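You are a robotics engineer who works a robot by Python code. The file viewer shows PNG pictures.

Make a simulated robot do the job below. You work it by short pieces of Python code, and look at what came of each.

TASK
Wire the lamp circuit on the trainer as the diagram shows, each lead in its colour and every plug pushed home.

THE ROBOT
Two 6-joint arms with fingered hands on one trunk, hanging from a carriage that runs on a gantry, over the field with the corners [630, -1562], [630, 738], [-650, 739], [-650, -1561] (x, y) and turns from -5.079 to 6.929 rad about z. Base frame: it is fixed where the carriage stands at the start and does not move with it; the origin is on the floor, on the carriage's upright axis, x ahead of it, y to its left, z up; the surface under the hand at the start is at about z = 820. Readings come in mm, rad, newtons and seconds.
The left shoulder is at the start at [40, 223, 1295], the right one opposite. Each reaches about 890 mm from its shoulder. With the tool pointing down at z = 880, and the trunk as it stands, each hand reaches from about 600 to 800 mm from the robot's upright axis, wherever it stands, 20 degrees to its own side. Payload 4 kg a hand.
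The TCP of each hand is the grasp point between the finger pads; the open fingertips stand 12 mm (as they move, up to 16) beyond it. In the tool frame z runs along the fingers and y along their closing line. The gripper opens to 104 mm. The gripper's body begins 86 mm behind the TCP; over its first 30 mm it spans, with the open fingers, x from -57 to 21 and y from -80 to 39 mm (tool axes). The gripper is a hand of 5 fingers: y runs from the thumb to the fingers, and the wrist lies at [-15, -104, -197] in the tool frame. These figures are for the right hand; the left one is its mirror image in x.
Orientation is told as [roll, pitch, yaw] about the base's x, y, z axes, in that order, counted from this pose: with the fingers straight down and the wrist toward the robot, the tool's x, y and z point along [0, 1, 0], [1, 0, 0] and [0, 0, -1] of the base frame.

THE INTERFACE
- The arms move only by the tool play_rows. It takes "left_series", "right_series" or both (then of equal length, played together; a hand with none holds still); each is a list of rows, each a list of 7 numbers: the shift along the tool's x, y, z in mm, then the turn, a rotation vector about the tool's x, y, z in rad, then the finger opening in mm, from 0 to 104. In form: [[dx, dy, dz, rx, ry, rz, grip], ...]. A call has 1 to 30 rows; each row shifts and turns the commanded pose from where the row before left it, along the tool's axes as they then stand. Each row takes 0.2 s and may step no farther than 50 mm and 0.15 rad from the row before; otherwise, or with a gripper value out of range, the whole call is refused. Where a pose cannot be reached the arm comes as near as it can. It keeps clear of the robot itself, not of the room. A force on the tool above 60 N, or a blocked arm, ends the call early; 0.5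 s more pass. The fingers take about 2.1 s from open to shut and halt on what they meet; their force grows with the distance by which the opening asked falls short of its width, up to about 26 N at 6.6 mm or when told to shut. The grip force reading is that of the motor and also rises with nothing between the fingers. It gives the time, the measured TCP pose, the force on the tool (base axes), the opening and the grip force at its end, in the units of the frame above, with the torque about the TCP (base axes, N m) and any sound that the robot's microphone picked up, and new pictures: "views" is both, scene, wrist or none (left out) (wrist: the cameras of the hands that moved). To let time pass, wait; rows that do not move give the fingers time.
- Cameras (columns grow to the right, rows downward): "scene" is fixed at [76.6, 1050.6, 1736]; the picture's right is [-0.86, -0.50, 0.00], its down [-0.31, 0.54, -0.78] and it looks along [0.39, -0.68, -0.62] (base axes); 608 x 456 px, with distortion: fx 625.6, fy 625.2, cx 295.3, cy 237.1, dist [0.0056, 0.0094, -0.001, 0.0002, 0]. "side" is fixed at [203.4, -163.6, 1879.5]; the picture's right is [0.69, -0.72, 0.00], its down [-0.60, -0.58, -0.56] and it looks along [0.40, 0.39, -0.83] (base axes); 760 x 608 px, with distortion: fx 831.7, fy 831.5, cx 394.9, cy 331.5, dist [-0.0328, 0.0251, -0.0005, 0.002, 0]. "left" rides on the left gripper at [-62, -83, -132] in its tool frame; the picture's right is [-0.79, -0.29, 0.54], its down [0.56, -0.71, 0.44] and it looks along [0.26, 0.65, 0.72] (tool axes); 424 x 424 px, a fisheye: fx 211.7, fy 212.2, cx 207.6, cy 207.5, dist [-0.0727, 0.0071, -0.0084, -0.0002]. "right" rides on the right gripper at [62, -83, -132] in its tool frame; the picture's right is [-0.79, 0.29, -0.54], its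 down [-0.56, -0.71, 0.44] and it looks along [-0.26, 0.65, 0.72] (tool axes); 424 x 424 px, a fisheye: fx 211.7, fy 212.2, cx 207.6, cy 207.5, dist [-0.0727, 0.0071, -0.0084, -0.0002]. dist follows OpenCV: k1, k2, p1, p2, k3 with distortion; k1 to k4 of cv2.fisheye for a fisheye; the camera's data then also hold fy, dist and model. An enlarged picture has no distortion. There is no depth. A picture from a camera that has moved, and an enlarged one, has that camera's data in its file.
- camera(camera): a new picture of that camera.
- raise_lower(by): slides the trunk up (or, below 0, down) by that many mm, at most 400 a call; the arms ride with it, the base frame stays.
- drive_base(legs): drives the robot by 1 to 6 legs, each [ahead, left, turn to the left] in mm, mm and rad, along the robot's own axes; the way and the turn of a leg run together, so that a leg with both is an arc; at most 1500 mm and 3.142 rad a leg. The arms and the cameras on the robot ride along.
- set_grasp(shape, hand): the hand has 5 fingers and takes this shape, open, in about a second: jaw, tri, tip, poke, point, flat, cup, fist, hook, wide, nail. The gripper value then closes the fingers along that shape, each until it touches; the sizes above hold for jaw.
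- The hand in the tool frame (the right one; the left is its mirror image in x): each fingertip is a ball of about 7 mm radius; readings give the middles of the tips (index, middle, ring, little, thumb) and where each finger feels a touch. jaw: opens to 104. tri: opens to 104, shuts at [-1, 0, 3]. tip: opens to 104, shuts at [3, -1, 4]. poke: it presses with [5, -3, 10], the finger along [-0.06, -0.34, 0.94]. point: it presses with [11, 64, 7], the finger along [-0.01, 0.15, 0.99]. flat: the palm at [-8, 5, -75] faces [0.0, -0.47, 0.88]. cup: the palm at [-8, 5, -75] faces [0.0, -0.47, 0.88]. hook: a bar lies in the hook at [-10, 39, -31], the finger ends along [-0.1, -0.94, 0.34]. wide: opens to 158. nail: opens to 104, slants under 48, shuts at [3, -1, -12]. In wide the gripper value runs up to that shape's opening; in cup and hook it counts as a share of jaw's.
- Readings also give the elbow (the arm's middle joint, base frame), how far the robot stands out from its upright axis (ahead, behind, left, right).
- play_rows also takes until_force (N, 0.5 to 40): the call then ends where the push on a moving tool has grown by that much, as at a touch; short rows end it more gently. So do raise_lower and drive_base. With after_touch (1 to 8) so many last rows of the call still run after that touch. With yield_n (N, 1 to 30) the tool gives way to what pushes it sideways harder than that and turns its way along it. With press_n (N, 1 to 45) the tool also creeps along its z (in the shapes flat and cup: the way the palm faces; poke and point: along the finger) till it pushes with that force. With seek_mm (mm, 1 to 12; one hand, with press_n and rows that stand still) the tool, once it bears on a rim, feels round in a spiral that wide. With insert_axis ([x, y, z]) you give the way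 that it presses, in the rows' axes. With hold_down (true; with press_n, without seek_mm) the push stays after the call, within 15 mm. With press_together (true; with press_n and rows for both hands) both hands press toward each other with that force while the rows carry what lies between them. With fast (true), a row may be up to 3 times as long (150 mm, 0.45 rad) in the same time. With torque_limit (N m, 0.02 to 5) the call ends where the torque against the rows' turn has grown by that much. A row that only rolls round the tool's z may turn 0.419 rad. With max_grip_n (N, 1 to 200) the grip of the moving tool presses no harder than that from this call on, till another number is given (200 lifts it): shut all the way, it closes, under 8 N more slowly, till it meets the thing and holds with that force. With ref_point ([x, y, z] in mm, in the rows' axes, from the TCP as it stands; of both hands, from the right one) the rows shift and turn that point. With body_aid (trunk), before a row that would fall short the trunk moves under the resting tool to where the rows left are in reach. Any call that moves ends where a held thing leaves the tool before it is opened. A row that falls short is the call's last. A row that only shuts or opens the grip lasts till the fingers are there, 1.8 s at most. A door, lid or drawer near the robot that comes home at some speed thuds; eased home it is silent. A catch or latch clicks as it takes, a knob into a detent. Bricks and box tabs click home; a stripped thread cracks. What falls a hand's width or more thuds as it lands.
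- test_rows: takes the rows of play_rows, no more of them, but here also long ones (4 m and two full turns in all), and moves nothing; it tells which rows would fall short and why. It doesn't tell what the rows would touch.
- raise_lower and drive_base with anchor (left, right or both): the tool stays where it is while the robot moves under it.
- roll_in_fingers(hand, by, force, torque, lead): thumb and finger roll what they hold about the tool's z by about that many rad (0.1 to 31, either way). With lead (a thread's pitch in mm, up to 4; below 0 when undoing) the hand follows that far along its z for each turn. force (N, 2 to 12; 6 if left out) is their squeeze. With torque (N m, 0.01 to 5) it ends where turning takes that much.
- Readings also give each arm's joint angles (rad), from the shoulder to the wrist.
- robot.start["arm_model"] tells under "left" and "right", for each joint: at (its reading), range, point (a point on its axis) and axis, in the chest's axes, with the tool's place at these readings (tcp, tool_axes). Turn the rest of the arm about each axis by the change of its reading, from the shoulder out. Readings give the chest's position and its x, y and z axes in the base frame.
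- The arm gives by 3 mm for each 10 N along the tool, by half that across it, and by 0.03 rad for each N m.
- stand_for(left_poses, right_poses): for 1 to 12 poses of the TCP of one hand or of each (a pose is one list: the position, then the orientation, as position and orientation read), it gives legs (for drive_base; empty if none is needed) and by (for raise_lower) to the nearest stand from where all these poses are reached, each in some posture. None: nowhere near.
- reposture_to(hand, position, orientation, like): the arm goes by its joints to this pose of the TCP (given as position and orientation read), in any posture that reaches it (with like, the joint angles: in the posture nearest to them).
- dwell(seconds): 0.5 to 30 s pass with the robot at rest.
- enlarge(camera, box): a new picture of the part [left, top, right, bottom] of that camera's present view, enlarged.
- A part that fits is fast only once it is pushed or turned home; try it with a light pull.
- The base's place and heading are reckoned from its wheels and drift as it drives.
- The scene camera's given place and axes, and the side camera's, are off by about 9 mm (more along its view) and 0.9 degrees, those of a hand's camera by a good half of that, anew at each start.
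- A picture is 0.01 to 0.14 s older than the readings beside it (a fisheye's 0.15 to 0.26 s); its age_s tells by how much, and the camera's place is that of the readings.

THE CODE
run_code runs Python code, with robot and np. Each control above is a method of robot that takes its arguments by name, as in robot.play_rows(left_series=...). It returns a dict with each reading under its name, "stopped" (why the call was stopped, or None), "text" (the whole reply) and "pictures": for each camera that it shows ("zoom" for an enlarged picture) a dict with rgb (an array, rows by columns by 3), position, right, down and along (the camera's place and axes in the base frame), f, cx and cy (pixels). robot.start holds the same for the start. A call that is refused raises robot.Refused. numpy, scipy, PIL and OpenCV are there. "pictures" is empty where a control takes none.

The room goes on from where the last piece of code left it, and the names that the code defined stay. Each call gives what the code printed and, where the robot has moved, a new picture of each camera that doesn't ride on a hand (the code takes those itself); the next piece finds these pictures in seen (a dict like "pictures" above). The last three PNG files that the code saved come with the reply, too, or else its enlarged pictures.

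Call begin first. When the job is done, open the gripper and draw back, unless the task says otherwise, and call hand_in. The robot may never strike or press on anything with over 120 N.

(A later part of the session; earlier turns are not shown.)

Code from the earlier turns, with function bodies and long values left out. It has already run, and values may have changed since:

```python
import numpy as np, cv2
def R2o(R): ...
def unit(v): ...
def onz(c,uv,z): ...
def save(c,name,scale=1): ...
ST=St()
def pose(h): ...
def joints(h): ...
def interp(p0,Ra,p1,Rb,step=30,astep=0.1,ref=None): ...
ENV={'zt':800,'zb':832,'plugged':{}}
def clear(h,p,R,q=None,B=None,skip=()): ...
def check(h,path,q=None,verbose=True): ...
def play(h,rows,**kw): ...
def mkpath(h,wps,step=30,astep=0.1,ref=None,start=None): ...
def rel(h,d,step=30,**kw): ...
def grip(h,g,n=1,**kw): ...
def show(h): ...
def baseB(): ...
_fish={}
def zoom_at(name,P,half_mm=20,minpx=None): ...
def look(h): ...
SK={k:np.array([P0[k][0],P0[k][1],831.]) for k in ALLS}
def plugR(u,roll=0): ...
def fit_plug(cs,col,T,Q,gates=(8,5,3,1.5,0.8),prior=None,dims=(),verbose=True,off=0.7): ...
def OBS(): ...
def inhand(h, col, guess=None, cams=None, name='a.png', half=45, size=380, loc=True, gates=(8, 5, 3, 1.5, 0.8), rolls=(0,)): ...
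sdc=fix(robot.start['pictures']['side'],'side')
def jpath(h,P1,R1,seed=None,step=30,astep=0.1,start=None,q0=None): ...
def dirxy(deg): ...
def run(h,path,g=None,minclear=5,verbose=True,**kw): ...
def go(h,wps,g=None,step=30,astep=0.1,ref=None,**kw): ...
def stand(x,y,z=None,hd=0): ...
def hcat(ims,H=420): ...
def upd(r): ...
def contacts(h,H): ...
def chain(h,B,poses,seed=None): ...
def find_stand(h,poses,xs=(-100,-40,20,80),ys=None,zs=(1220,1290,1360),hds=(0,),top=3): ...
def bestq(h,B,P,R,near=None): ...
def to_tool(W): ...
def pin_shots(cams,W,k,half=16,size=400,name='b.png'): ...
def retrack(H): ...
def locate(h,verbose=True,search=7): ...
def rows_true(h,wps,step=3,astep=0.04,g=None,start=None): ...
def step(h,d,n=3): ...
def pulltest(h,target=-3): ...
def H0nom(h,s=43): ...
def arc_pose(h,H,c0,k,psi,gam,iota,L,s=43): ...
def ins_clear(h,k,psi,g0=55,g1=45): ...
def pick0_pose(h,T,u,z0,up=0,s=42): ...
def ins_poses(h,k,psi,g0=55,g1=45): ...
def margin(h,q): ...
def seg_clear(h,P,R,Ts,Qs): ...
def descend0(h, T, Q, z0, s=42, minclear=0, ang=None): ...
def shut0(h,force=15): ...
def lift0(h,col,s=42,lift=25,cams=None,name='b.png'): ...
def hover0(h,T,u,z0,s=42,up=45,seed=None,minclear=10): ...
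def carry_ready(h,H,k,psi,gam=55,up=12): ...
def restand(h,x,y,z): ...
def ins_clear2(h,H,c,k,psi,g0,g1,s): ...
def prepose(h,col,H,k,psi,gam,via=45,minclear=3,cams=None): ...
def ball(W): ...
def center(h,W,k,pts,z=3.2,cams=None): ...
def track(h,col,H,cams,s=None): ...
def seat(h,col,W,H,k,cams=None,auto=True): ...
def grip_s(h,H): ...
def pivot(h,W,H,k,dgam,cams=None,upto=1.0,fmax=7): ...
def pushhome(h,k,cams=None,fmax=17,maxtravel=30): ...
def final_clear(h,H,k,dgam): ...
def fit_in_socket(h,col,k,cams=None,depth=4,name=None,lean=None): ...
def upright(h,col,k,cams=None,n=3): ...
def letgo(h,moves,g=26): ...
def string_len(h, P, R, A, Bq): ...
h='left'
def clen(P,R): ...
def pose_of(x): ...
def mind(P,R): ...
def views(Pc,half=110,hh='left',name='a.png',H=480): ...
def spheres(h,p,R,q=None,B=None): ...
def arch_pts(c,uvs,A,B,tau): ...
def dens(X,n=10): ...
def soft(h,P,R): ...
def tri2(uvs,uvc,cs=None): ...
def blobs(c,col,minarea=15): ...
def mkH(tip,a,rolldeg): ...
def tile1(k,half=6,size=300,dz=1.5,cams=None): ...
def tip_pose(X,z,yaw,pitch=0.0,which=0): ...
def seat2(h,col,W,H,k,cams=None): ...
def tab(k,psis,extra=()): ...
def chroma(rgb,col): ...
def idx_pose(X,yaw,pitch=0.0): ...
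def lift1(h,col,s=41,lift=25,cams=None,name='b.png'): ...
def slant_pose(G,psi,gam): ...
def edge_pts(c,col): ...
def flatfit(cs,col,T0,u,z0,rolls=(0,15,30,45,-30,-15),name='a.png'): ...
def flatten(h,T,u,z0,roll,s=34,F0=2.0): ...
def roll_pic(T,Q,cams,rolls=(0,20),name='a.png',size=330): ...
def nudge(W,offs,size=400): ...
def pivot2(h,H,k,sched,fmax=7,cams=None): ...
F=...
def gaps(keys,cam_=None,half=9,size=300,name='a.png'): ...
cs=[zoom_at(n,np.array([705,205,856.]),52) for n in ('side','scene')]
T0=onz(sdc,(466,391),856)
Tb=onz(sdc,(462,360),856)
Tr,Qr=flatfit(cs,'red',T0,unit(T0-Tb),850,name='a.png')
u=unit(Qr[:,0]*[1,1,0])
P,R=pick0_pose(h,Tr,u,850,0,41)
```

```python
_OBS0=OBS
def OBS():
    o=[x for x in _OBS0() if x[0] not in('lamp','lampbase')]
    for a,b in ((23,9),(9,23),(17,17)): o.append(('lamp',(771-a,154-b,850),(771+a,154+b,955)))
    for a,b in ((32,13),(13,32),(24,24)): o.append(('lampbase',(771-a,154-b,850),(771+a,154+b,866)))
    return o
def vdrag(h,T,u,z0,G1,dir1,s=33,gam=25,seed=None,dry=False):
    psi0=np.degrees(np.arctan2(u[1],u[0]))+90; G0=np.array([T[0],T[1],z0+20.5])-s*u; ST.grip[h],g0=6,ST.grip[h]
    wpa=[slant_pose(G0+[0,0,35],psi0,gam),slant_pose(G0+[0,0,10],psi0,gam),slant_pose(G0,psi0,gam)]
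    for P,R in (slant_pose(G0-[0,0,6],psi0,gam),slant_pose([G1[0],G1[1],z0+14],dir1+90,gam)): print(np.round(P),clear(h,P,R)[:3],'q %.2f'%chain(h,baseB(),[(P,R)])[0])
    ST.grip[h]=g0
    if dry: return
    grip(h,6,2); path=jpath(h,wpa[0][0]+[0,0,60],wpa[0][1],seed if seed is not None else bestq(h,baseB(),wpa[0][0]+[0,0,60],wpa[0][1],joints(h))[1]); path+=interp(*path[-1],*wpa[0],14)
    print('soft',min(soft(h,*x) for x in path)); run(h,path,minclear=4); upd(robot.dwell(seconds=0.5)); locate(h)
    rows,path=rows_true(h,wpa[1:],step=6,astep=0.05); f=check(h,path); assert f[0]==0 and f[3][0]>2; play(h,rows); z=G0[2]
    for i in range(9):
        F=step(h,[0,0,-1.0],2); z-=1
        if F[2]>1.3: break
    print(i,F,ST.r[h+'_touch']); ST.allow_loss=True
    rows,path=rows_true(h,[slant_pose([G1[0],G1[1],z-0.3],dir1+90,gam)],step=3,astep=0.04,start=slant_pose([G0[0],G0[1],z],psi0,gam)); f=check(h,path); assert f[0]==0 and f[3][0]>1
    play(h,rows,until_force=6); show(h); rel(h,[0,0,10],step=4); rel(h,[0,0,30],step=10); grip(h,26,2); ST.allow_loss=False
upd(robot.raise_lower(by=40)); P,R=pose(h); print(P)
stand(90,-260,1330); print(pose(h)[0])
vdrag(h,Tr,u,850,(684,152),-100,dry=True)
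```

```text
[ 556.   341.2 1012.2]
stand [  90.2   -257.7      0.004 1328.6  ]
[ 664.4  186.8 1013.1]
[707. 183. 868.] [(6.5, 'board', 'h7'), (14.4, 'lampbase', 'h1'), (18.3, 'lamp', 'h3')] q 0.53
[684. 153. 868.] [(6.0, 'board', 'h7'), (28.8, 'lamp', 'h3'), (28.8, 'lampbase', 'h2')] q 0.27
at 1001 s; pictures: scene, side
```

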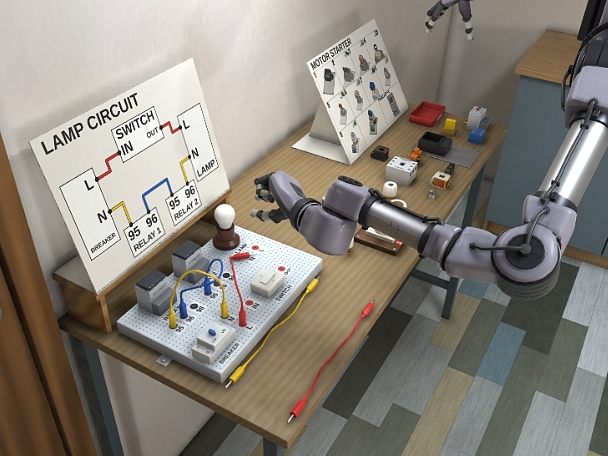

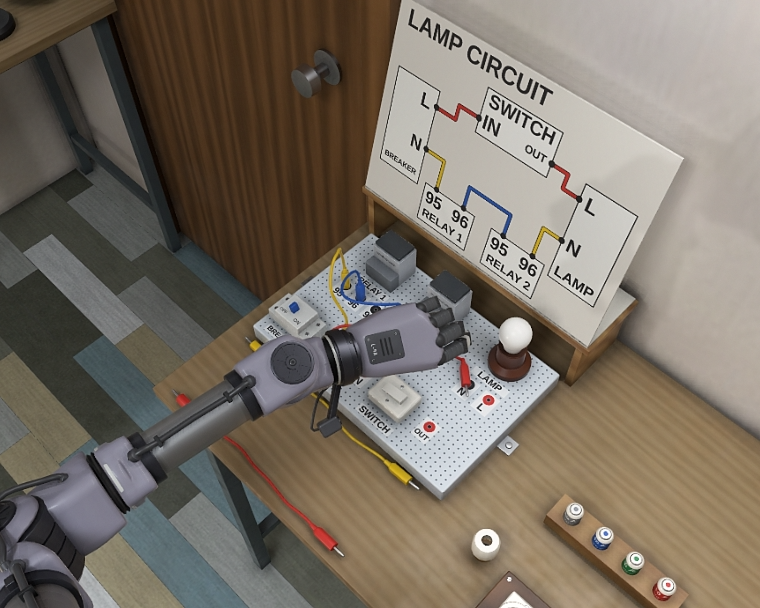

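```python
upd(robot.raise_lower(by=-40))
vdrag(h,Tr,u,850,(684,153),-100,gam=18)
T0=np.array([684,153,856.])+33*dirxy(-105)
hover0(h,T0,dirxy(-105),850,41)
cs=[zoom_at(n,T0-33*dirxy(-105),52) for n in ('left','scene')]
Tr,Qr=flatfit(cs,'red',T0,dirxy(-105),850,name='a.png'); u=unit(Qr[:,0]*[1,1,0]); roll_pic(Tr,Qr,('left',),rolls=(0,ST.roll),name='b.png')
P,R=pick0_pose(h,Tr,u,850,0,41); print(np.round(P),np.round(R2o(R),2),clear(h,P,R)[:4])
```

```text
[708. 184. 868.] [(6.6, 'board', 'h7'), (13.7, 'lampbase', 'h1'), (15.7, 'lamp', 'h3')] q 0.59
[684. 154. 868.] [(6.1, 'board', 'h7'), (27.2, 'lamp', 'h3'), (28.8, 'lampbase', 'h2')] q 0.33
soft (141.1, 'y2', 'h27')
check: fails 0 margin 0.63 jump 0.17 clear (15.7, 'lamp', 'h3') q [ 0.35  0.48  1.56  0.6  -1.05 -0.57]
locate n 6 cost 1.5 cam err [0.6 0.2 0.2] tcp err [-0.  -0.7  0.4]
check: fails 0 margin 0.60 jump 0.01 clear (12.6, 'board', 'h7') q [ 0.33  0.45  1.48  0.6  -0.97 -0.62]
4 [-0.04  0.28  1.56] [[-6.0, 4.6, 8.8], None, None, None, [-3.3, -5.7, 7.2]]
check: fails 0 margin 0.32 jump 0.07 clear (7.3, 'board', 'h7') q [ 0.28  0.17  1.53 -0.21 -1.03  0.08]
left [685.2, 155.2, 869.4] [0.318, -0.179, 0.107] F [1.2, 0.8, 2.7] w 5.3 gf 1.1 tips [-6.3, 9.4, 4.2] [0.0, -10.1, 1.9] [('left_touch', [[-6.1, 4.0, 8.1], None, None, None, [-4.0, -6.0, 7.3]])]
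check: fails 0 margin 0.39 jump 0.15 clear (15.6, 'lamp', 'h3') q [ 0.42  0.39  1.55  0.37 -1.31  0.01]
locate n 4 cost 2.9 cam err [ 1.5 -1.  -0.2] tcp err [-0.7  0.8  1.5]
flat tip [675.5 126.7 857. ] dir -108.1 pitch 0.2 roll -24 scores [(16, 107), (16, 107), (16, 107), (-24, 116), (-24, 116), (16, 106)]
[690. 168. 863.] [ 0.01 -0.01 -0.03] [(3.0, 'board', 'h0'), (14.3, 'lamp', 'h3'), (15.0, 'lampbase', 'h1'), (20.3, 'lamp', 'h3')]
at 1022 s; pictures: scene, side, a.png, b.png
```

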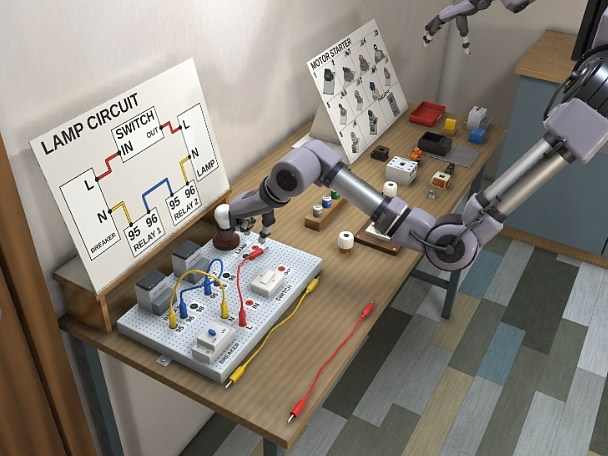

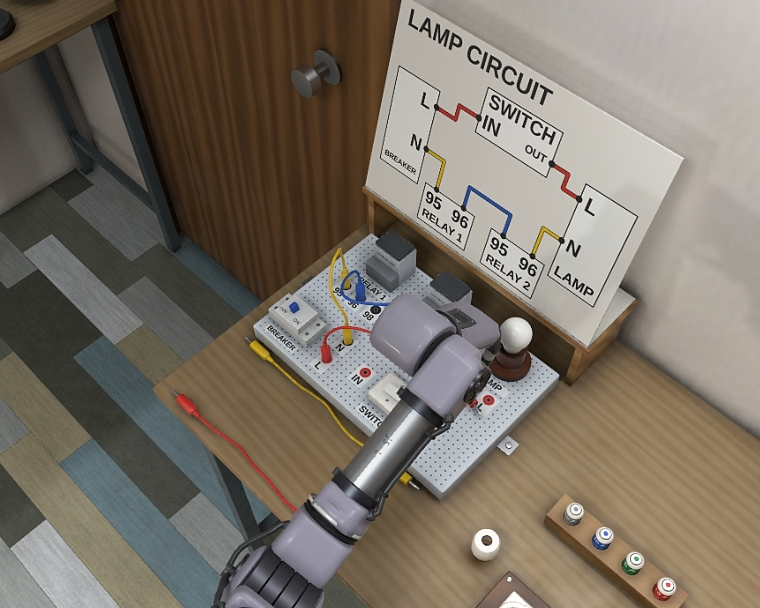

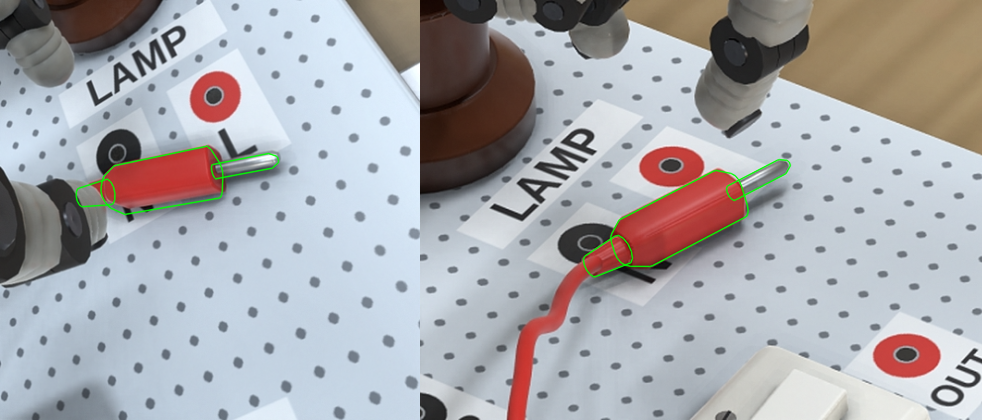

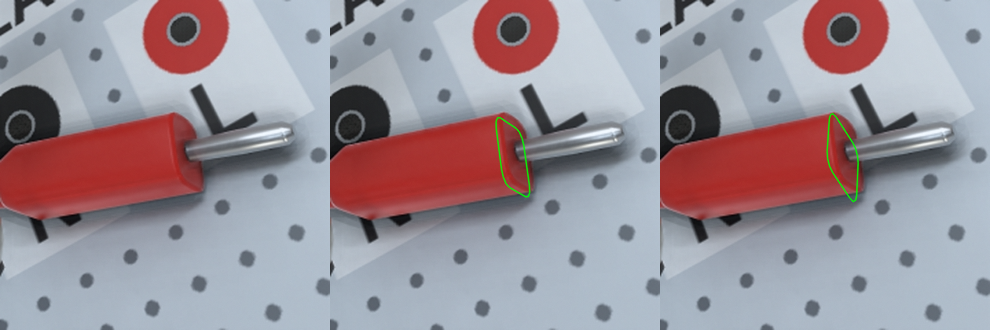

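```python
def flat0(cs,col,T,u,z0):
    return fit_plug(cs,col,np.array([T[0],T[1],z0+6.]),plugR(u),prior=lambda T,Q:[Q[2,0]*30,(T[2]-35*Q[2,0]-z0-6)*3,Q[2,1]*60],gates=(3,2,1),off=[0.4]+[0.25]*(len(cs)-1))
Tr,Qr=flat0(cs,'red',Tr,u,850)
descend0(h,Tr,Qr,850,41); shut0(h,15); W,H=lift1(h,'red')
```

```text
fit tip [676.8 126.1 855.7] axis [-0.296 -0.955 -0.011] n [66, 111] rms [0.55, 0.29] off [-0.1  0.2  0.  -0.1] 
check: fails 0 margin 0.53 jump 0.02 clear (3.3, 'board', 'h0') q [ 0.4   0.38  1.43  0.4  -1.19 -0.08]
  down 0 tcp z 12.8 Fz 1.5 touch [None, None, None, None, [-3.0, -23.9, 12.2]]
  shut: gf 15.1 w 6.6 [-6.1, 8.9, 4.2] [2.7, -9.7, 2.2]
left [689.4, 166.7, 886.0] [0.0, -0.013, -0.015] F [-0.13, -0.04, 0.15] w 6.7 gf 15.0 tips [-6.1, 8.9, 4.2] [0.9, -9.9, 2.9] [('left_touch', [[-5.0, 6.4, 3.6], None, None, None, [-1.2, -6.2, 3.3]])]
locate n 3 cost 0.8 cam err [0.2 0.2 0.2] tcp err [ 0.6 -0.   0.6]
fit tip [672.9 127.3 880.2] axis [-0.401 -0.916 -0.005] n [95, 91] rms [0.27, 0.31] off [0. 0. 0. 0.] 
in tool: tip [-39.6 -16.7   6.2] axis [-0.922 -0.388 -0.002] grip at s=40.4 off axis 2.7 world tip [672.9 127.3 880.2] [-0.401 -0.916 -0.005]
plug frame:  index c[-40.8  10.8   0.5] t[-40.8   8.1   1.5] thumb c[-39.9  -8.9   4.7] t[-39.4  -4.8   3.6] gf 15.0
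at 1029 s; pictures: scene, side, b.png
```

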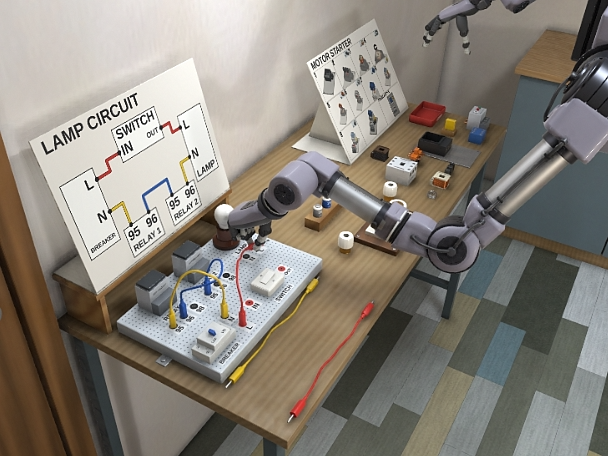

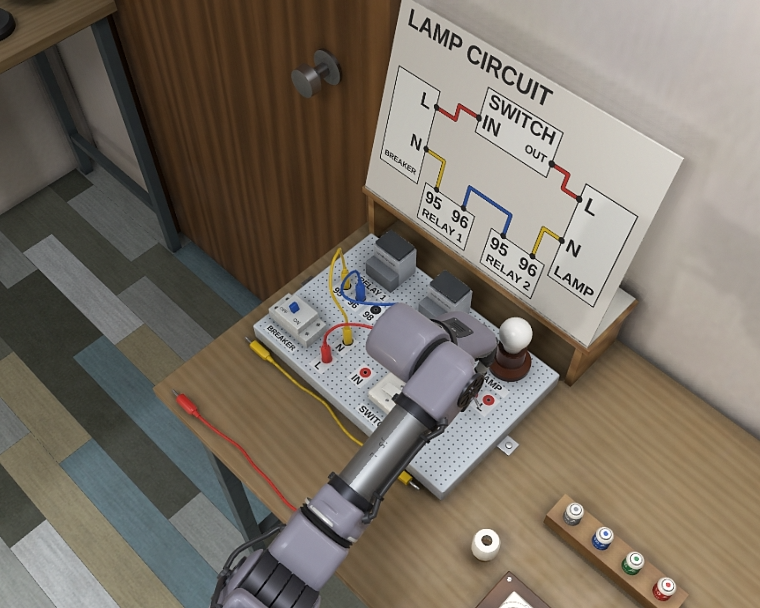

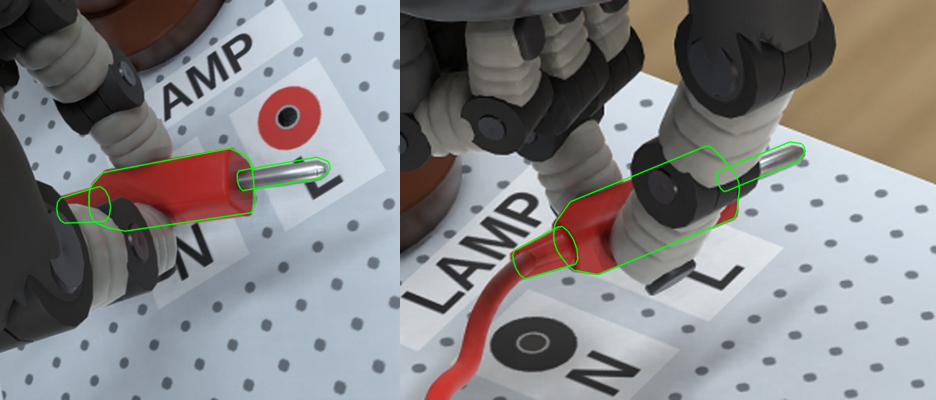

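```python
k='IN'; ST.cur=SK[k]
for psi in (-35,-25,-15):
    P1,R1=carry_ready(h,H,k,psi,60,0); ST.grip[h]=13; print(psi,clear(h,P1,R1)[:2],ins_clear(h,k,psi,60,58),'%.2f'%chain(h,baseB(),[(P1,R1)]+ins_poses(h,k,psi,60,58)[1:])[0]); ST.grip[h]=0
psi=-25
PA,RA=carry_ready(h,H,k,-22,22,9); PB,RB=carry_ready(h,H,k,psi,50,9); P1,R1=carry_ready(h,H,k,psi,59,6)
P,R=pose(h)
wps=[(P+[-6,12,20],R),(np.array([655,225,930.]),RA),(np.array([626,290,925.]),RB),(P1+[0,0,12],R1)]
path=mkpath(h,wps,8,0.06); print(min(soft(h,*x) for x in path))
run(h,path,minclear=6); upd(robot.dwell(seconds=0.5)); show(h)
W,H=inhand(h,'red',H,name='b.png',cams=(h,'scene','side'),size=380,gates=(2.5,1.5,0.8),half=40); contacts(h,H); print(ball(W)-SK[k])
views([630,300,900],120)
```

```text
-35 [(24.2, 'plugBN', 'h7'), (25.0, 'plugBL', 'h7')] ['23 BN/h7', '22 switch/h1', '7 switch/h1'] 0.00
-25 [(23.9, 'plugBL', 'h7'), (25.9, 'switch', 'h10')] ['22 BL/h7', '24 switch/h2', '8 switch/h1'] 0.19
-15 [(21.3, 'switch', 'h10'), (23.7, 'plugBL', 'h7')] ['22 BL/h7', '22 switch/h9', '8 switch/h9'] 0.38
(33.4, 'y2', 'h7')
check: fails 0 margin 0.56 jump 0.21 clear (19.0, 'lamp', 'h5') q [-0.08  0.58  1.47 -0.89 -0.41  0.63]
left [624.1, 306.7, 908.6] [0.993, -0.37, -0.284] F [-0.06, -0.13, -0.35] w 6.5 gf 15.0 tips [-6.1, 8.9, 4.2] [-0.1, -11.4, 3.6] [('left_touch', [[-5.4, 5.3, 3.9], None, None, None, [-1.4, -6.5, 3.0]])]
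locate n 4 cost 0.7 cam err [ 0.7 -0.1  0. ] tcp err [-0.2  0.4 -0.6]
fit tip [620.1 291.8 867.7] axis [-0.121 -0.471 -0.874] n [102, 65, 0] rms [0.26, 0.45, None] off [-0.  -0.   0.   0.1  0.   0. ] 
in tool: tip [-40.3 -13.8   7.4] axis [-0.954 -0.298  0.04 ] grip at s=39.4 off axis 2.1 world tip [620.1 291.8 867.7] [-0.121 -0.471 -0.874]
plug frame:  index c[-39.5  11.6  -0.7] t[-39.2   8.1   0.3] thumb c[-39.2  -9.1   4.1] t[-39.5  -4.    3.7] gf 15.0
[ 4.28   1.639 19.44 ]
at 1035 s; pictures: scene, side, b.png, a.png
```

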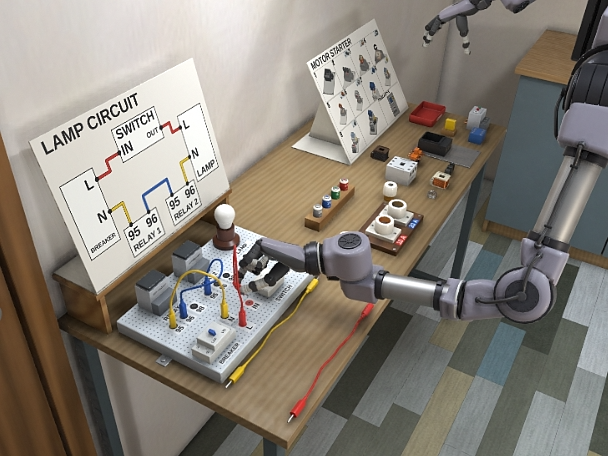

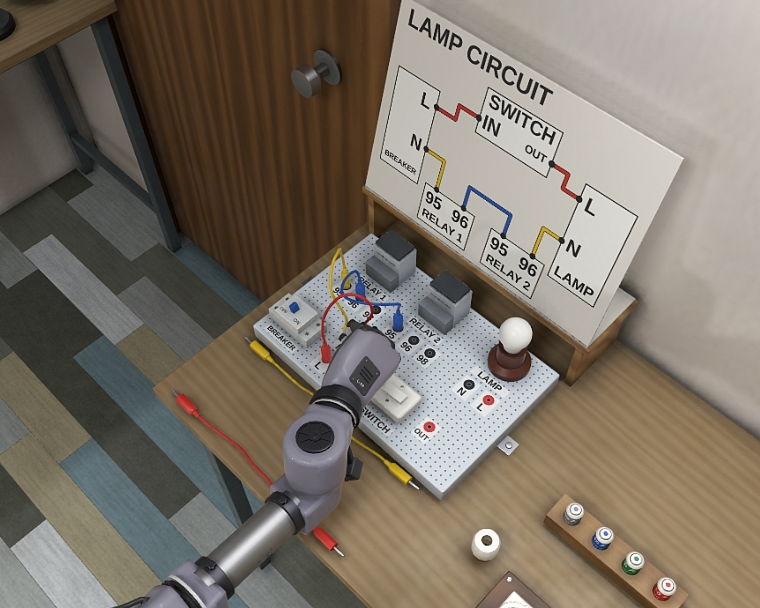

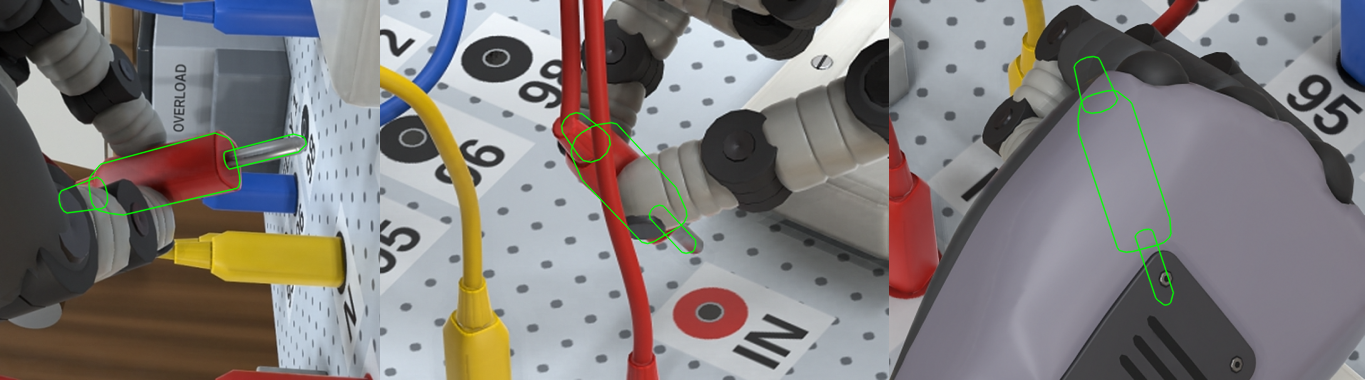

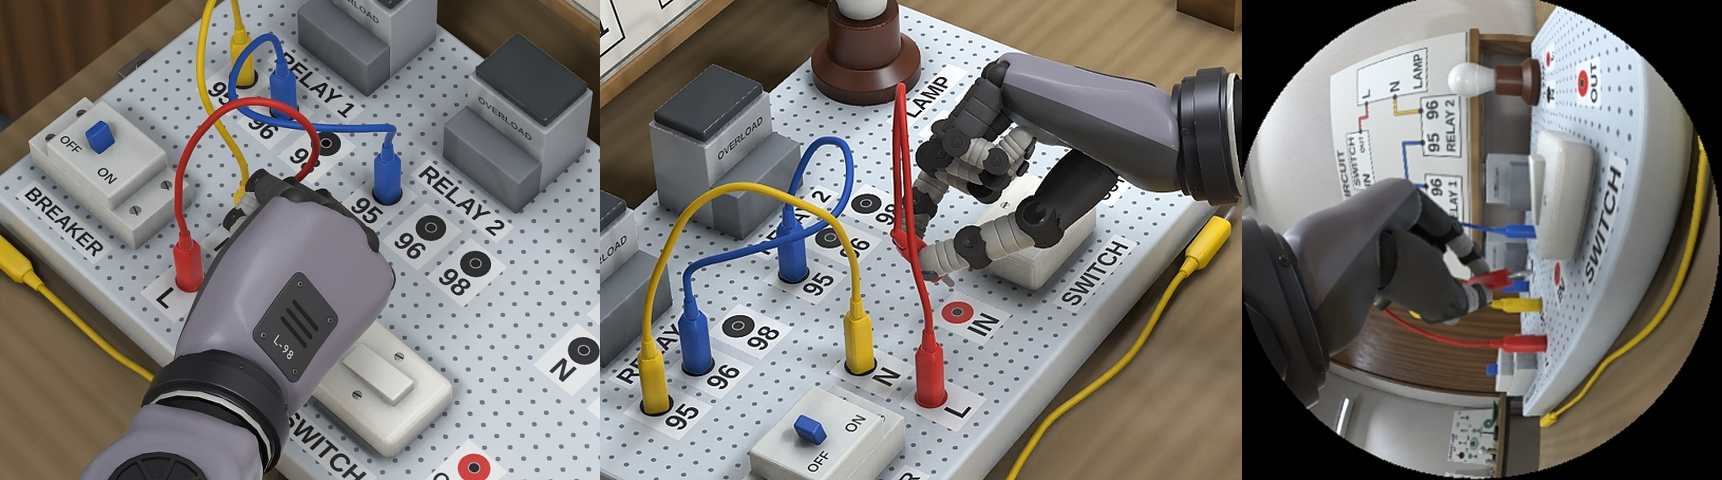

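```python
H0_=(H[0]+np.array([0,-1.2,-1.2]),H[1])
P1,R1=carry_ready(h,H0_,k,-18,60,6); print(clear(h,P1,R1)[:3])
rows,path=rows_true(h,[(P1,R1)],step=4,astep=0.04); f=check(h,path); assert f[0]==0 and f[3][0]>3
play(h,rows); upd(robot.dwell(seconds=0.5)); show(h)
W=retrack(H0_); H=H0_; print(ball(W)-SK[k]); pin_shots((h,'scene'),W,k,half=12,name='a.png')
```

```text
[(24.8, 'plugBN', 'h7'), (25.4, 'plugBL', 'h7'), (31.3, 'switch', 'h10')]
check: fails 0 margin 0.63 jump 0.11 clear (24.1, 'plugBN', 'h7') q [-0.01  0.48  1.47 -0.72 -0.56  0.32]
left [624.3, 307.9, 896.7] [0.98, -0.272, -0.169] F [0.16, 0.36, -0.41] w 6.5 gf 15.3 tips [-6.1, 8.9, 4.2] [-0.1, -11.4, 3.6] [('left_touch', [[-4.8, 5.6, 4.1], None, None, None, [-0.4, -6.0, 2.2]])]
locate n 4 cost 2.4 cam err [-1.4  0.6 -0.8] tcp err [-0.6  0.1 -0.5]
[0.461 1.587 8.258]
at 1037 s; pictures: scene, side, a.png
```

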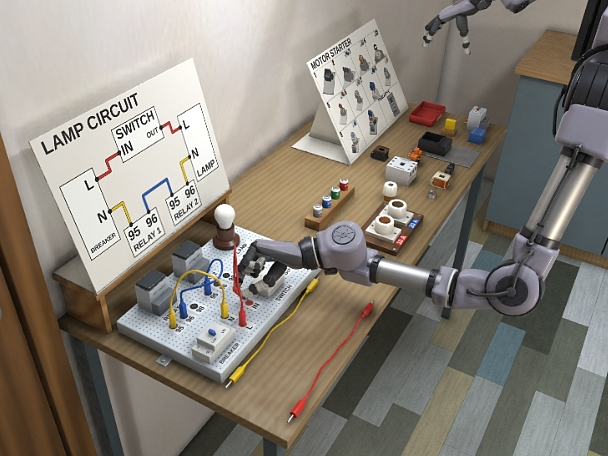

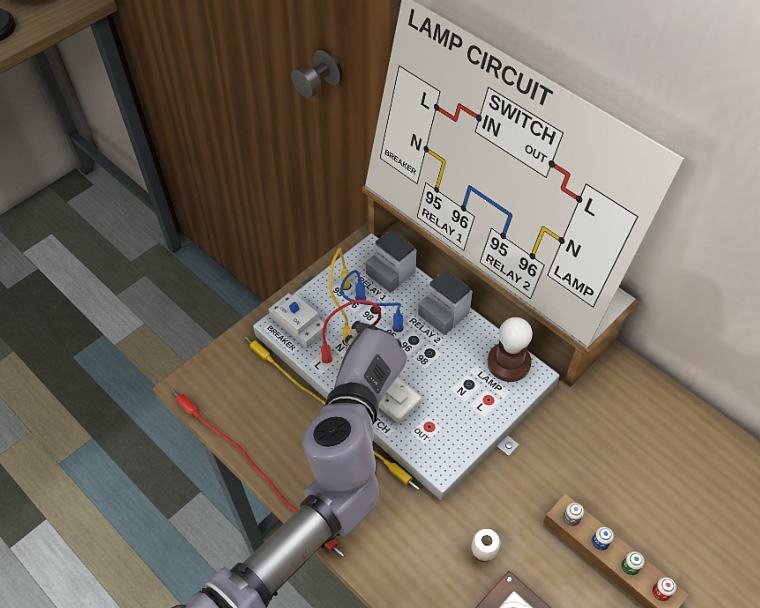

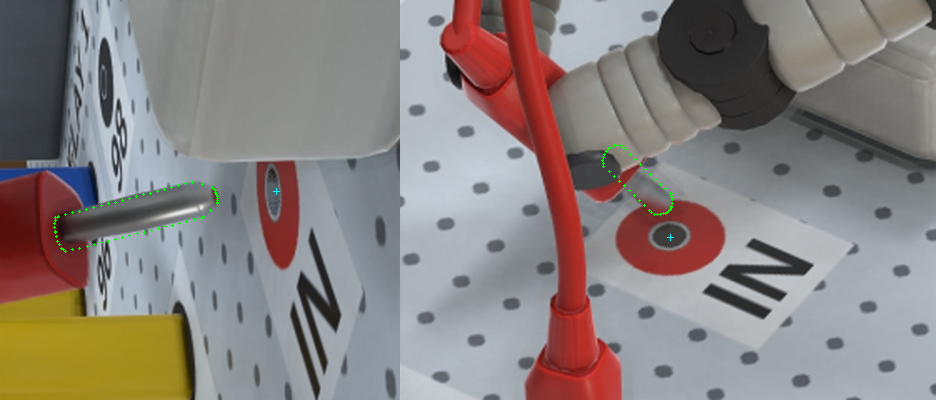

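```python
W=nudge(W,[(-2,1),(3,-1)]); H=to_tool(W)
W2,H2=seat2(h,'red',W,H,k,cams=(h,'scene'))
if np.linalg.norm(H2[0]-H[0])<3: W,H=W2,H2
else: W=retrack(H); print('kept',ball(W)-SK[k])
for dg in (-6,0,6,12): print(dg,final_clear(h,H,k,dg))
```

```text
tip moved [-0.4 -0.2  0.3]
[[0.2, -0.1, -0.0], [-0.2, 0.2, -0.5], [-0.4, 0.0, 0.2], [-0.1, 0.6, 0.5], [-0.5, 0.4, 0.8], [0.4, 0.6, 1.9]]
probe [-1.2  0.6  2.8]
locate n 3 cost 0.6 cam err [-0.1  0.9 -0. ] tcp err [0.4 0.5 0.5]
fit tip [614.5 288.1 848.4] axis [-0.238 -0.523 -0.819] n [99, 67] rms [0.28, 0.38] off [0. 0. 0. 0.] 
in tool: tip [-39.3 -16.1   3.5] axis [-0.932 -0.36  -0.045] grip at s=39.8 off axis 1.9 world tip [614.5 288.1 848.4] [-0.238 -0.523 -0.819]
plug frame:  index c[-40.   11.3  -1.5] t[-40.    7.2   0.1] thumb c[-39.6  -9.3   4.8] t[-38.7  -3.7   3.9] gf 15.4
ball-socket [-1.1 -2.   0. ]
-6 (True, array([-0.04,  0.44,  1.39, -1.13, -0.51,  0.64]), [(3.7, 'switch', 'h2'), (13.9, 'board', 'h0'), (18.6, 'table', 'h28')])
0 (True, array([-0.03,  0.43,  1.46, -0.83, -0.54,  0.4 ]), [(5.8, 'switch', 'h2'), (14.0, 'board', 'h0'), (35.7, 'table', 'h28')])
6 (True, array([-0.02,  0.45,  1.53, -0.57, -0.61,  0.21]), [(7.8, 'switch', 'h2'), (14.2, 'board', 'h0'), (41.7, 'plugBL', 'h7')])
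12 (True, array([-0.  ,  0.47,  1.58, -0.35, -0.69,  0.09]), [(9.7, 'switch', 'h2'), (14.3, 'board', 'h0'), (41.5, 'plugBL', 'h7')])
at 1043 s; pictures: scene, side, b.png, a.png
```

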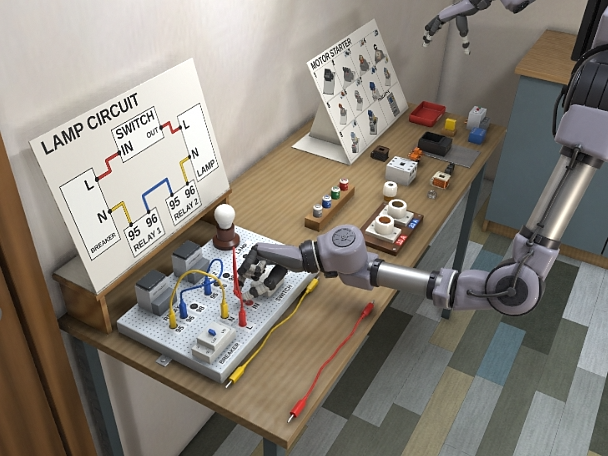

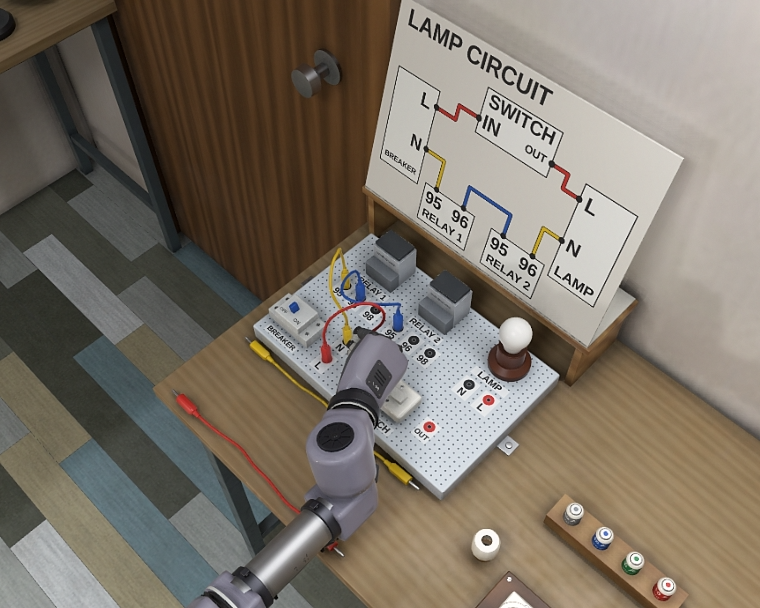

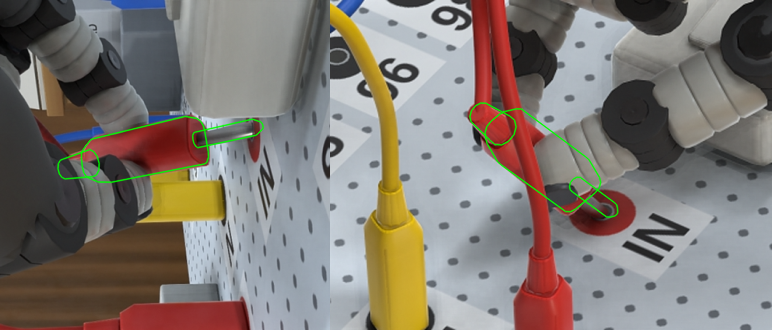

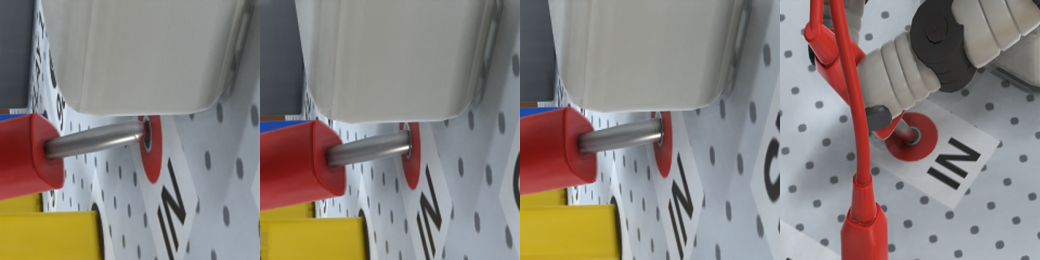

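```python
_OBS1=OBS
def OBS(): return _OBS1()+[('rocker',(602,212,850),(622,248,881))]
for dg in (0,4,8): print(dg,final_clear(h,H,k,dg))
pivot2(h,H,k,[(64,-3),(70,-6),(76,-6),(81,-3),(86,1),(90,5)]); show(h)
T,Q=fit_in_socket(h,'red',k,cams=(h,'scene'),depth=5,name='a.png'); contacts(h,to_tool((T,Q)))
```

```text
0 (True, array([-0.03,  0.43,  1.46, -0.83, -0.54,  0.4 ]), [(5.8, 'switch', 'h2'), (9.8, 'rocker', 'h3'), (14.0, 'board', 'h0')])
4 (True, array([-0.03,  0.44,  1.51, -0.65, -0.59,  0.27]), [(7.1, 'switch', 'h2'), (11.7, 'rocker', 'h3'), (14.1, 'board', 'h0')])
8 (True, array([-0.01,  0.45,  1.55, -0.49, -0.64,  0.17]), [(8.4, 'switch', 'h2'), (13.7, 'rocker', 'h3'), (14.2, 'board', 'h0')])
start incl 58 L 36.5 s 39.8
check: fails 0 margin 0.60 jump 0.18 clear (15.8, 'switch', 'h1') q [-0.02  0.45  1.56 -0.57 -0.63  0.2 ]
  incl 64 [0.78 1.89 3.98] 15.6 6.3
  incl 70 [0.35 0.47 5.29] 15.2 6.3
  incl 76 [0.73 1.25 3.34] 15.0 6.3
  incl 81 [1.06 1.11 3.37] 15.3 6.5
  incl 86 [1.08 1.11 2.62] 15.1 6.6
  incl 90 [0.93 1.01 3.01] 14.8 6.6
left [616.7, 288.6, 888.0] [0.895, -0.251, -0.146] F [0.93, 1.01, 3.01] w 6.6 gf 14.8 tips [-6.1, 8.9, 4.2] [0.4, -11.2, 2.4] [('left_touch', [[-5.4, 5.1, 3.3], None, None, None, [-0.4, -6.6, 3.6]])]
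  in socket: depth 5.6 lean deg [1.7 0.9] score 151
plug frame:  index c[-38.9  11.1   0.4] t[-38.9   7.6   2.2] thumb c[-39.4  -9.2   6.4] t[-39.4  -5.    4.1] gf 14.8
at 1051 s; pictures: scene, side, a.png
```

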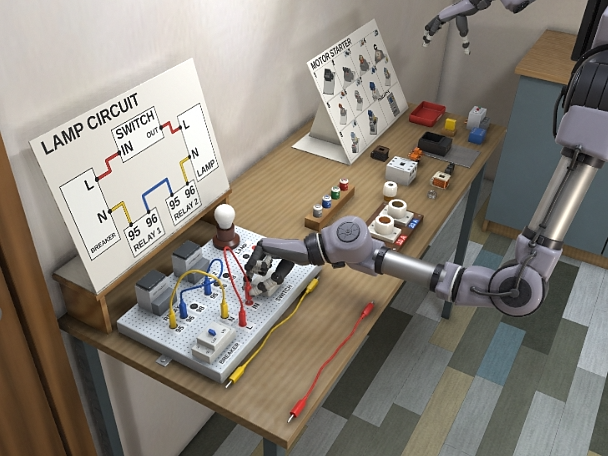

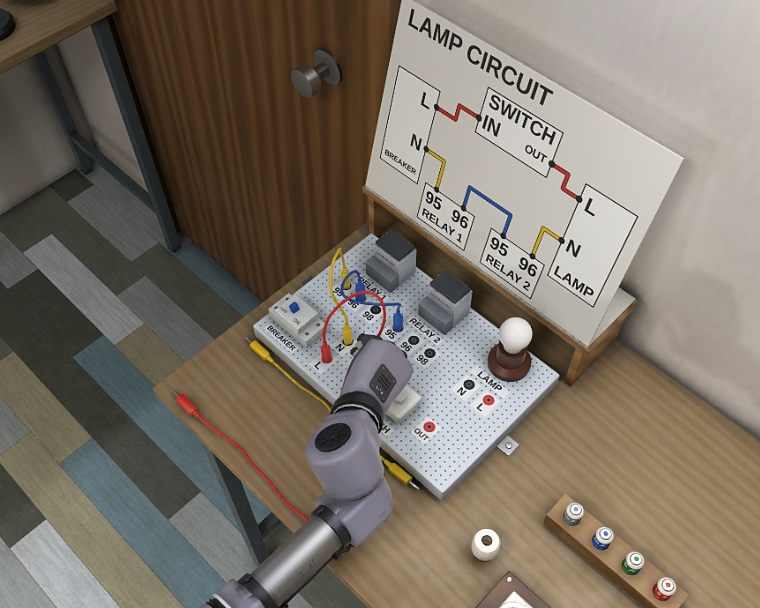

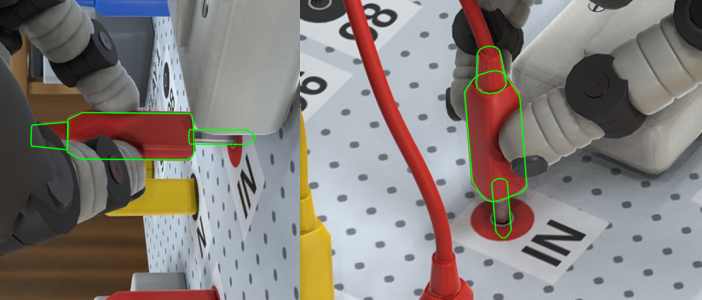

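```python
def press_to(h,Ft,zmin):
    F=np.array(ST.r.get(h+'_mean force',ST.r[h+'_contact_force']))
    for i in range(14):
        if F[2]>Ft or pose(h)[0][2]<zmin: break
        F=step(h,[np.clip(0.4*F[0],-.8,.8),np.clip(0.4*F[1],-.8,.8),-1.8 if F[2]<8 else -0.8],2)
    print('pressed',np.round(F,1),'z',pose(h)[0][2])
def ease(h):
    F=np.array(ST.r[h+'_mean force'])
    for i in range(10):
        if F[2]<2.5: break
        F=step(h,[np.clip(0.3*F[0],-.6,.6),np.clip(0.3*F[1],-.6,.6),1.5 if F[2]>5 else 0.7],2)
def finish(h,k,zmin=865):
    press_to(h,12.5,zmin); pulltest(h); press_to(h,13,zmin); pics=tile1(k,10,300,6,cams=(h,'scene')); ease(h); save(np.hstack(pics),'b.png')
pt,Rt=ST.true; print(clear(h,pt+[0,0,-21],Rt,joints(h),baseB())[:3])
snap=pushhome(h,k,maxtravel=23); show(h)
if snap: finish(h,k,866)
```

```text
[(-0.5, 'switch', 'h2'), (5.0, 'board', 'h0'), (7.9, 'rocker', 'h4')]
heard snap
snap True travel 17.0 [[-1.3, -1.0, 8.3], [-1.1, -1.4, 9.9], [-1.6, -0.6, 11.8], [-0.8, -0.4, 11.0], [-1.4, -0.9, 13.4], [0.1, 0.1, 8.6]] gf 15.3
after [0.53 0.34 9.72]
left [615.2, 287.2, 873.8] [0.9, -0.255, -0.15] F [0.53, 0.34, 9.72] w 7.2 gf 15.1 tips [-6.1, 8.9, 4.2] [0.9, -11.0, 2.9] [('left_touch', [[-4.9, 5.1, 3.6], None, None, None, [-1.9, -6.9, 2.6]])]
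pressed [-0.8 -0.2 14. ] z 874.0
pull [ 1.72  0.09 -4.21]
pressed [-0.8  0.3 13.5] z 873.2
at 1077 s; pictures: scene, side, a.png, b.png
```

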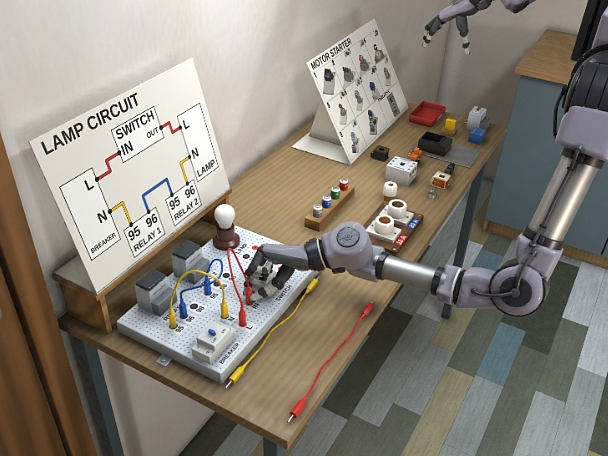

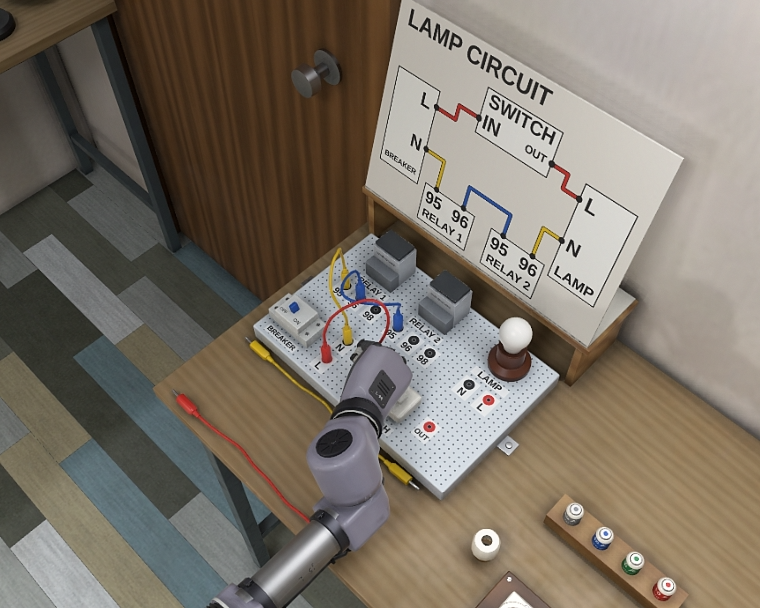

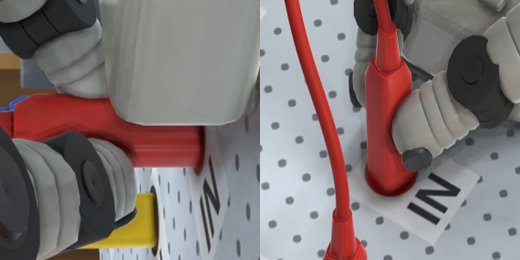

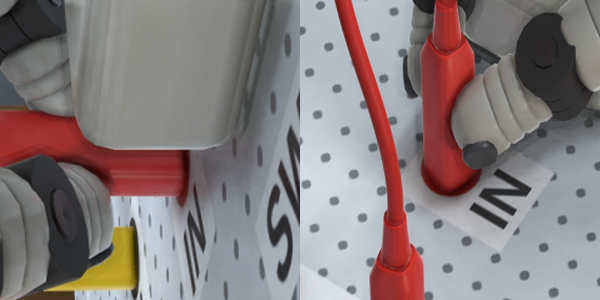

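```python
P,R=pose(h); ST.grip[h]=19; print(clear(h,P,R)[:3],clear(h,P+[-5,-10,14],R)[:2],clear(h,P+[-14,-28,36],R)[:2]); ST.grip[h]=0
letgo(h,[np.array([-1,-2,6.]),np.array([-6,-12,18.]),np.array([-16,-30,40.]),np.array([-30,-50,80.])],g=19)
ENV['plugged']['IN']=SK['IN']; show(h)
views([640,290,910],135)
```

```text
[(5.6, 'switch', 'h2'), (11.0, 'board', 'h7'), (12.7, 'rocker', 'h3')] [(11.3, 'switch', 'h0'), (13.7, 'rocker', 'h1')] [(19.4, 'rocker', 'h0'), (25.2, 'switch', 'h7')]
check: fails 0 margin 0.56 jump 0.02 clear (6.8, 'switch', 'h1') q [-0.09  0.41  1.91 -0.48 -0.89  0.02]
out [0.2, 0.3, -0.3]
left [583.7, 235.9, 953.2] [0.894, -0.249, -0.147] F [0.2, 0.3, -0.3] w 20.4 gf 0.1 tips [-7.3, 16.2, 4.3] [-0.4, -17.8, 3.0] []
at 1083 s; pictures: scene, side, a.png
```

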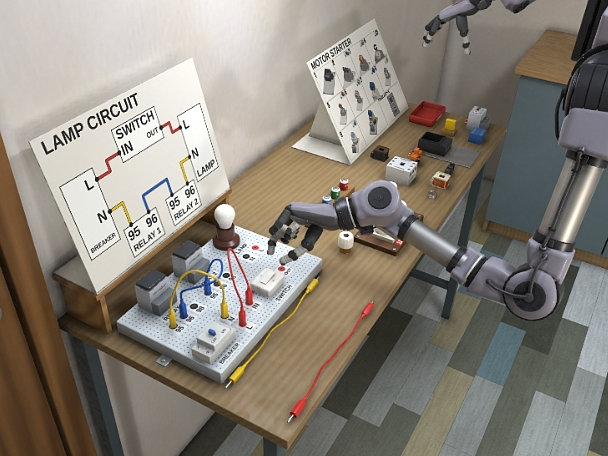

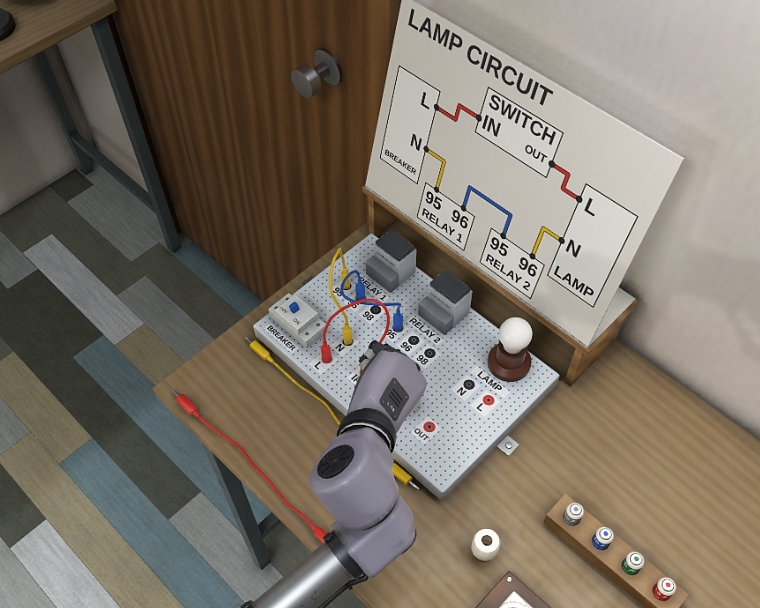

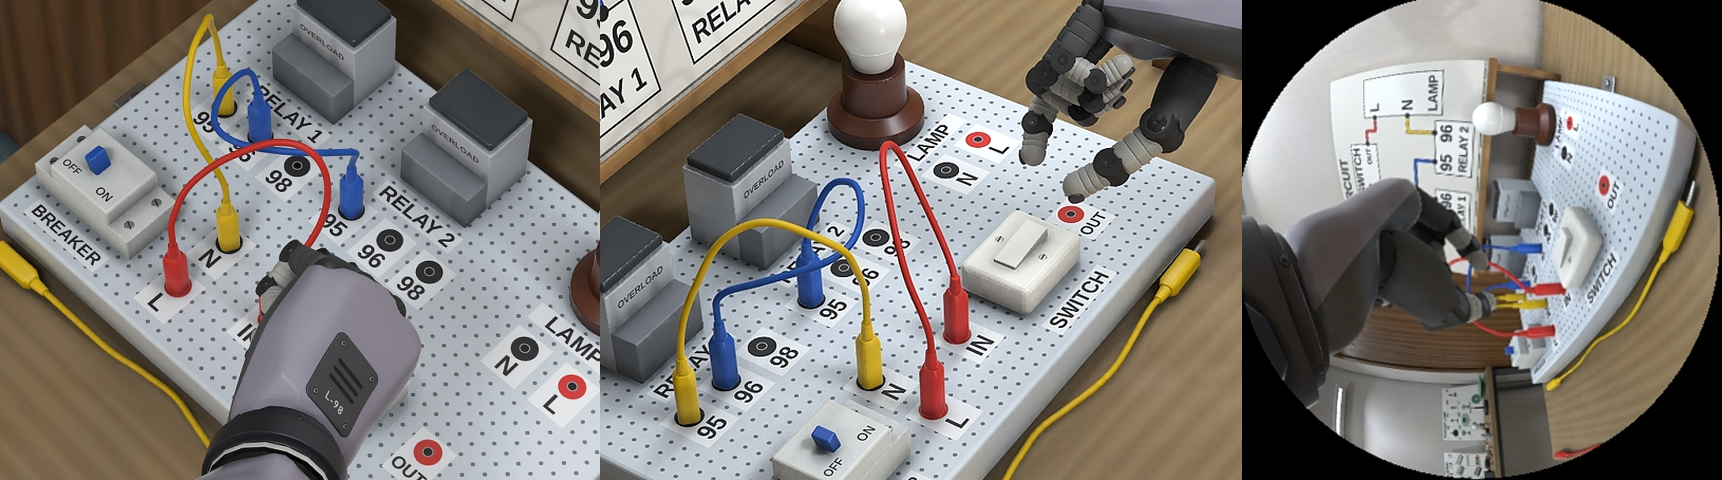

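```python
P,R=pose(h); go(h,[(P+[-20,0,40],R)],step=14)
ST.grip[h]=4
Gy=np.array([546.5,156,839.])
for psi in (-90,-75):
  for gam in (20,30):
    P1,R1=slant_pose(Gy,psi,gam); print(psi,gam,clear(h,P1,R1)[:3])
ST.grip[h]=19
ps=[slant_pose(Gy,-88,25),slant_pose(Gy+[-40,0,0],-88,25),slant_pose(Gy+[-10,0,70],-88,25),pick0_pose(h,[505,121],dirxy(-90),820,0,41),pick0_pose(h,[505,121],dirxy(-90),820,70,41)]
r2=find_stand(h,ps,xs=(-140,-100,-60,-20),ys=[-420,-360,-300,-240],zs=(1200,1250,1300,1350)); print(np.round(r2[2],2))
ca=zoom_at('side',np.array([630,310,920.]),110); cb=zoom_at('scene',np.array([630,310,920.]),110); save(ca,'a.png'); save(cb,'b.png')
```

```text
check: fails 0 margin 0.45 jump 0.04 clear (69.8, 'plugIN', 'h0') q [-0.14  0.5   2.07 -0.41 -1.02  0.02]
-90 20 [(3.1, 'board', 'h7'), (11.2, 'table', 'h7'), (30.7, 'switch', 'h20')]
-90 30 [(3.1, 'board', 'h7'), (11.1, 'table', 'h7'), (38.2, 'switch', 'h20')]
-75 20 [(0.2, 'board', 'h1'), (11.2, 'table', 'h7'), (30.7, 'switch', 'h20')]
-75 30 [(1.7, 'board', 'h0'), (11.1, 'table', 'h7'), (40.4, 'switch', 'h20')]
now 0.33 [(0.64, (-20, -360, 0, 1200)), (0.61, (-20, -300, 0, 1250)), (0.61, (-20, -300, 0, 1300))]
[[ 0.49  0.83  1.17  1.59 -1.36 -1.69]
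 [ 0.27  0.97  1.35  1.76 -1.23 -1.65]
 [ 0.46  0.96  1.35  1.68 -1.36 -1.52]
 [ 0.17  0.73  1.7   0.51 -1.23  0.38]
 [ 0.24  0.84  1.8   0.6  -1.37  0.44]]
at 1084 s; pictures: scene, side, a.png, b.png
```

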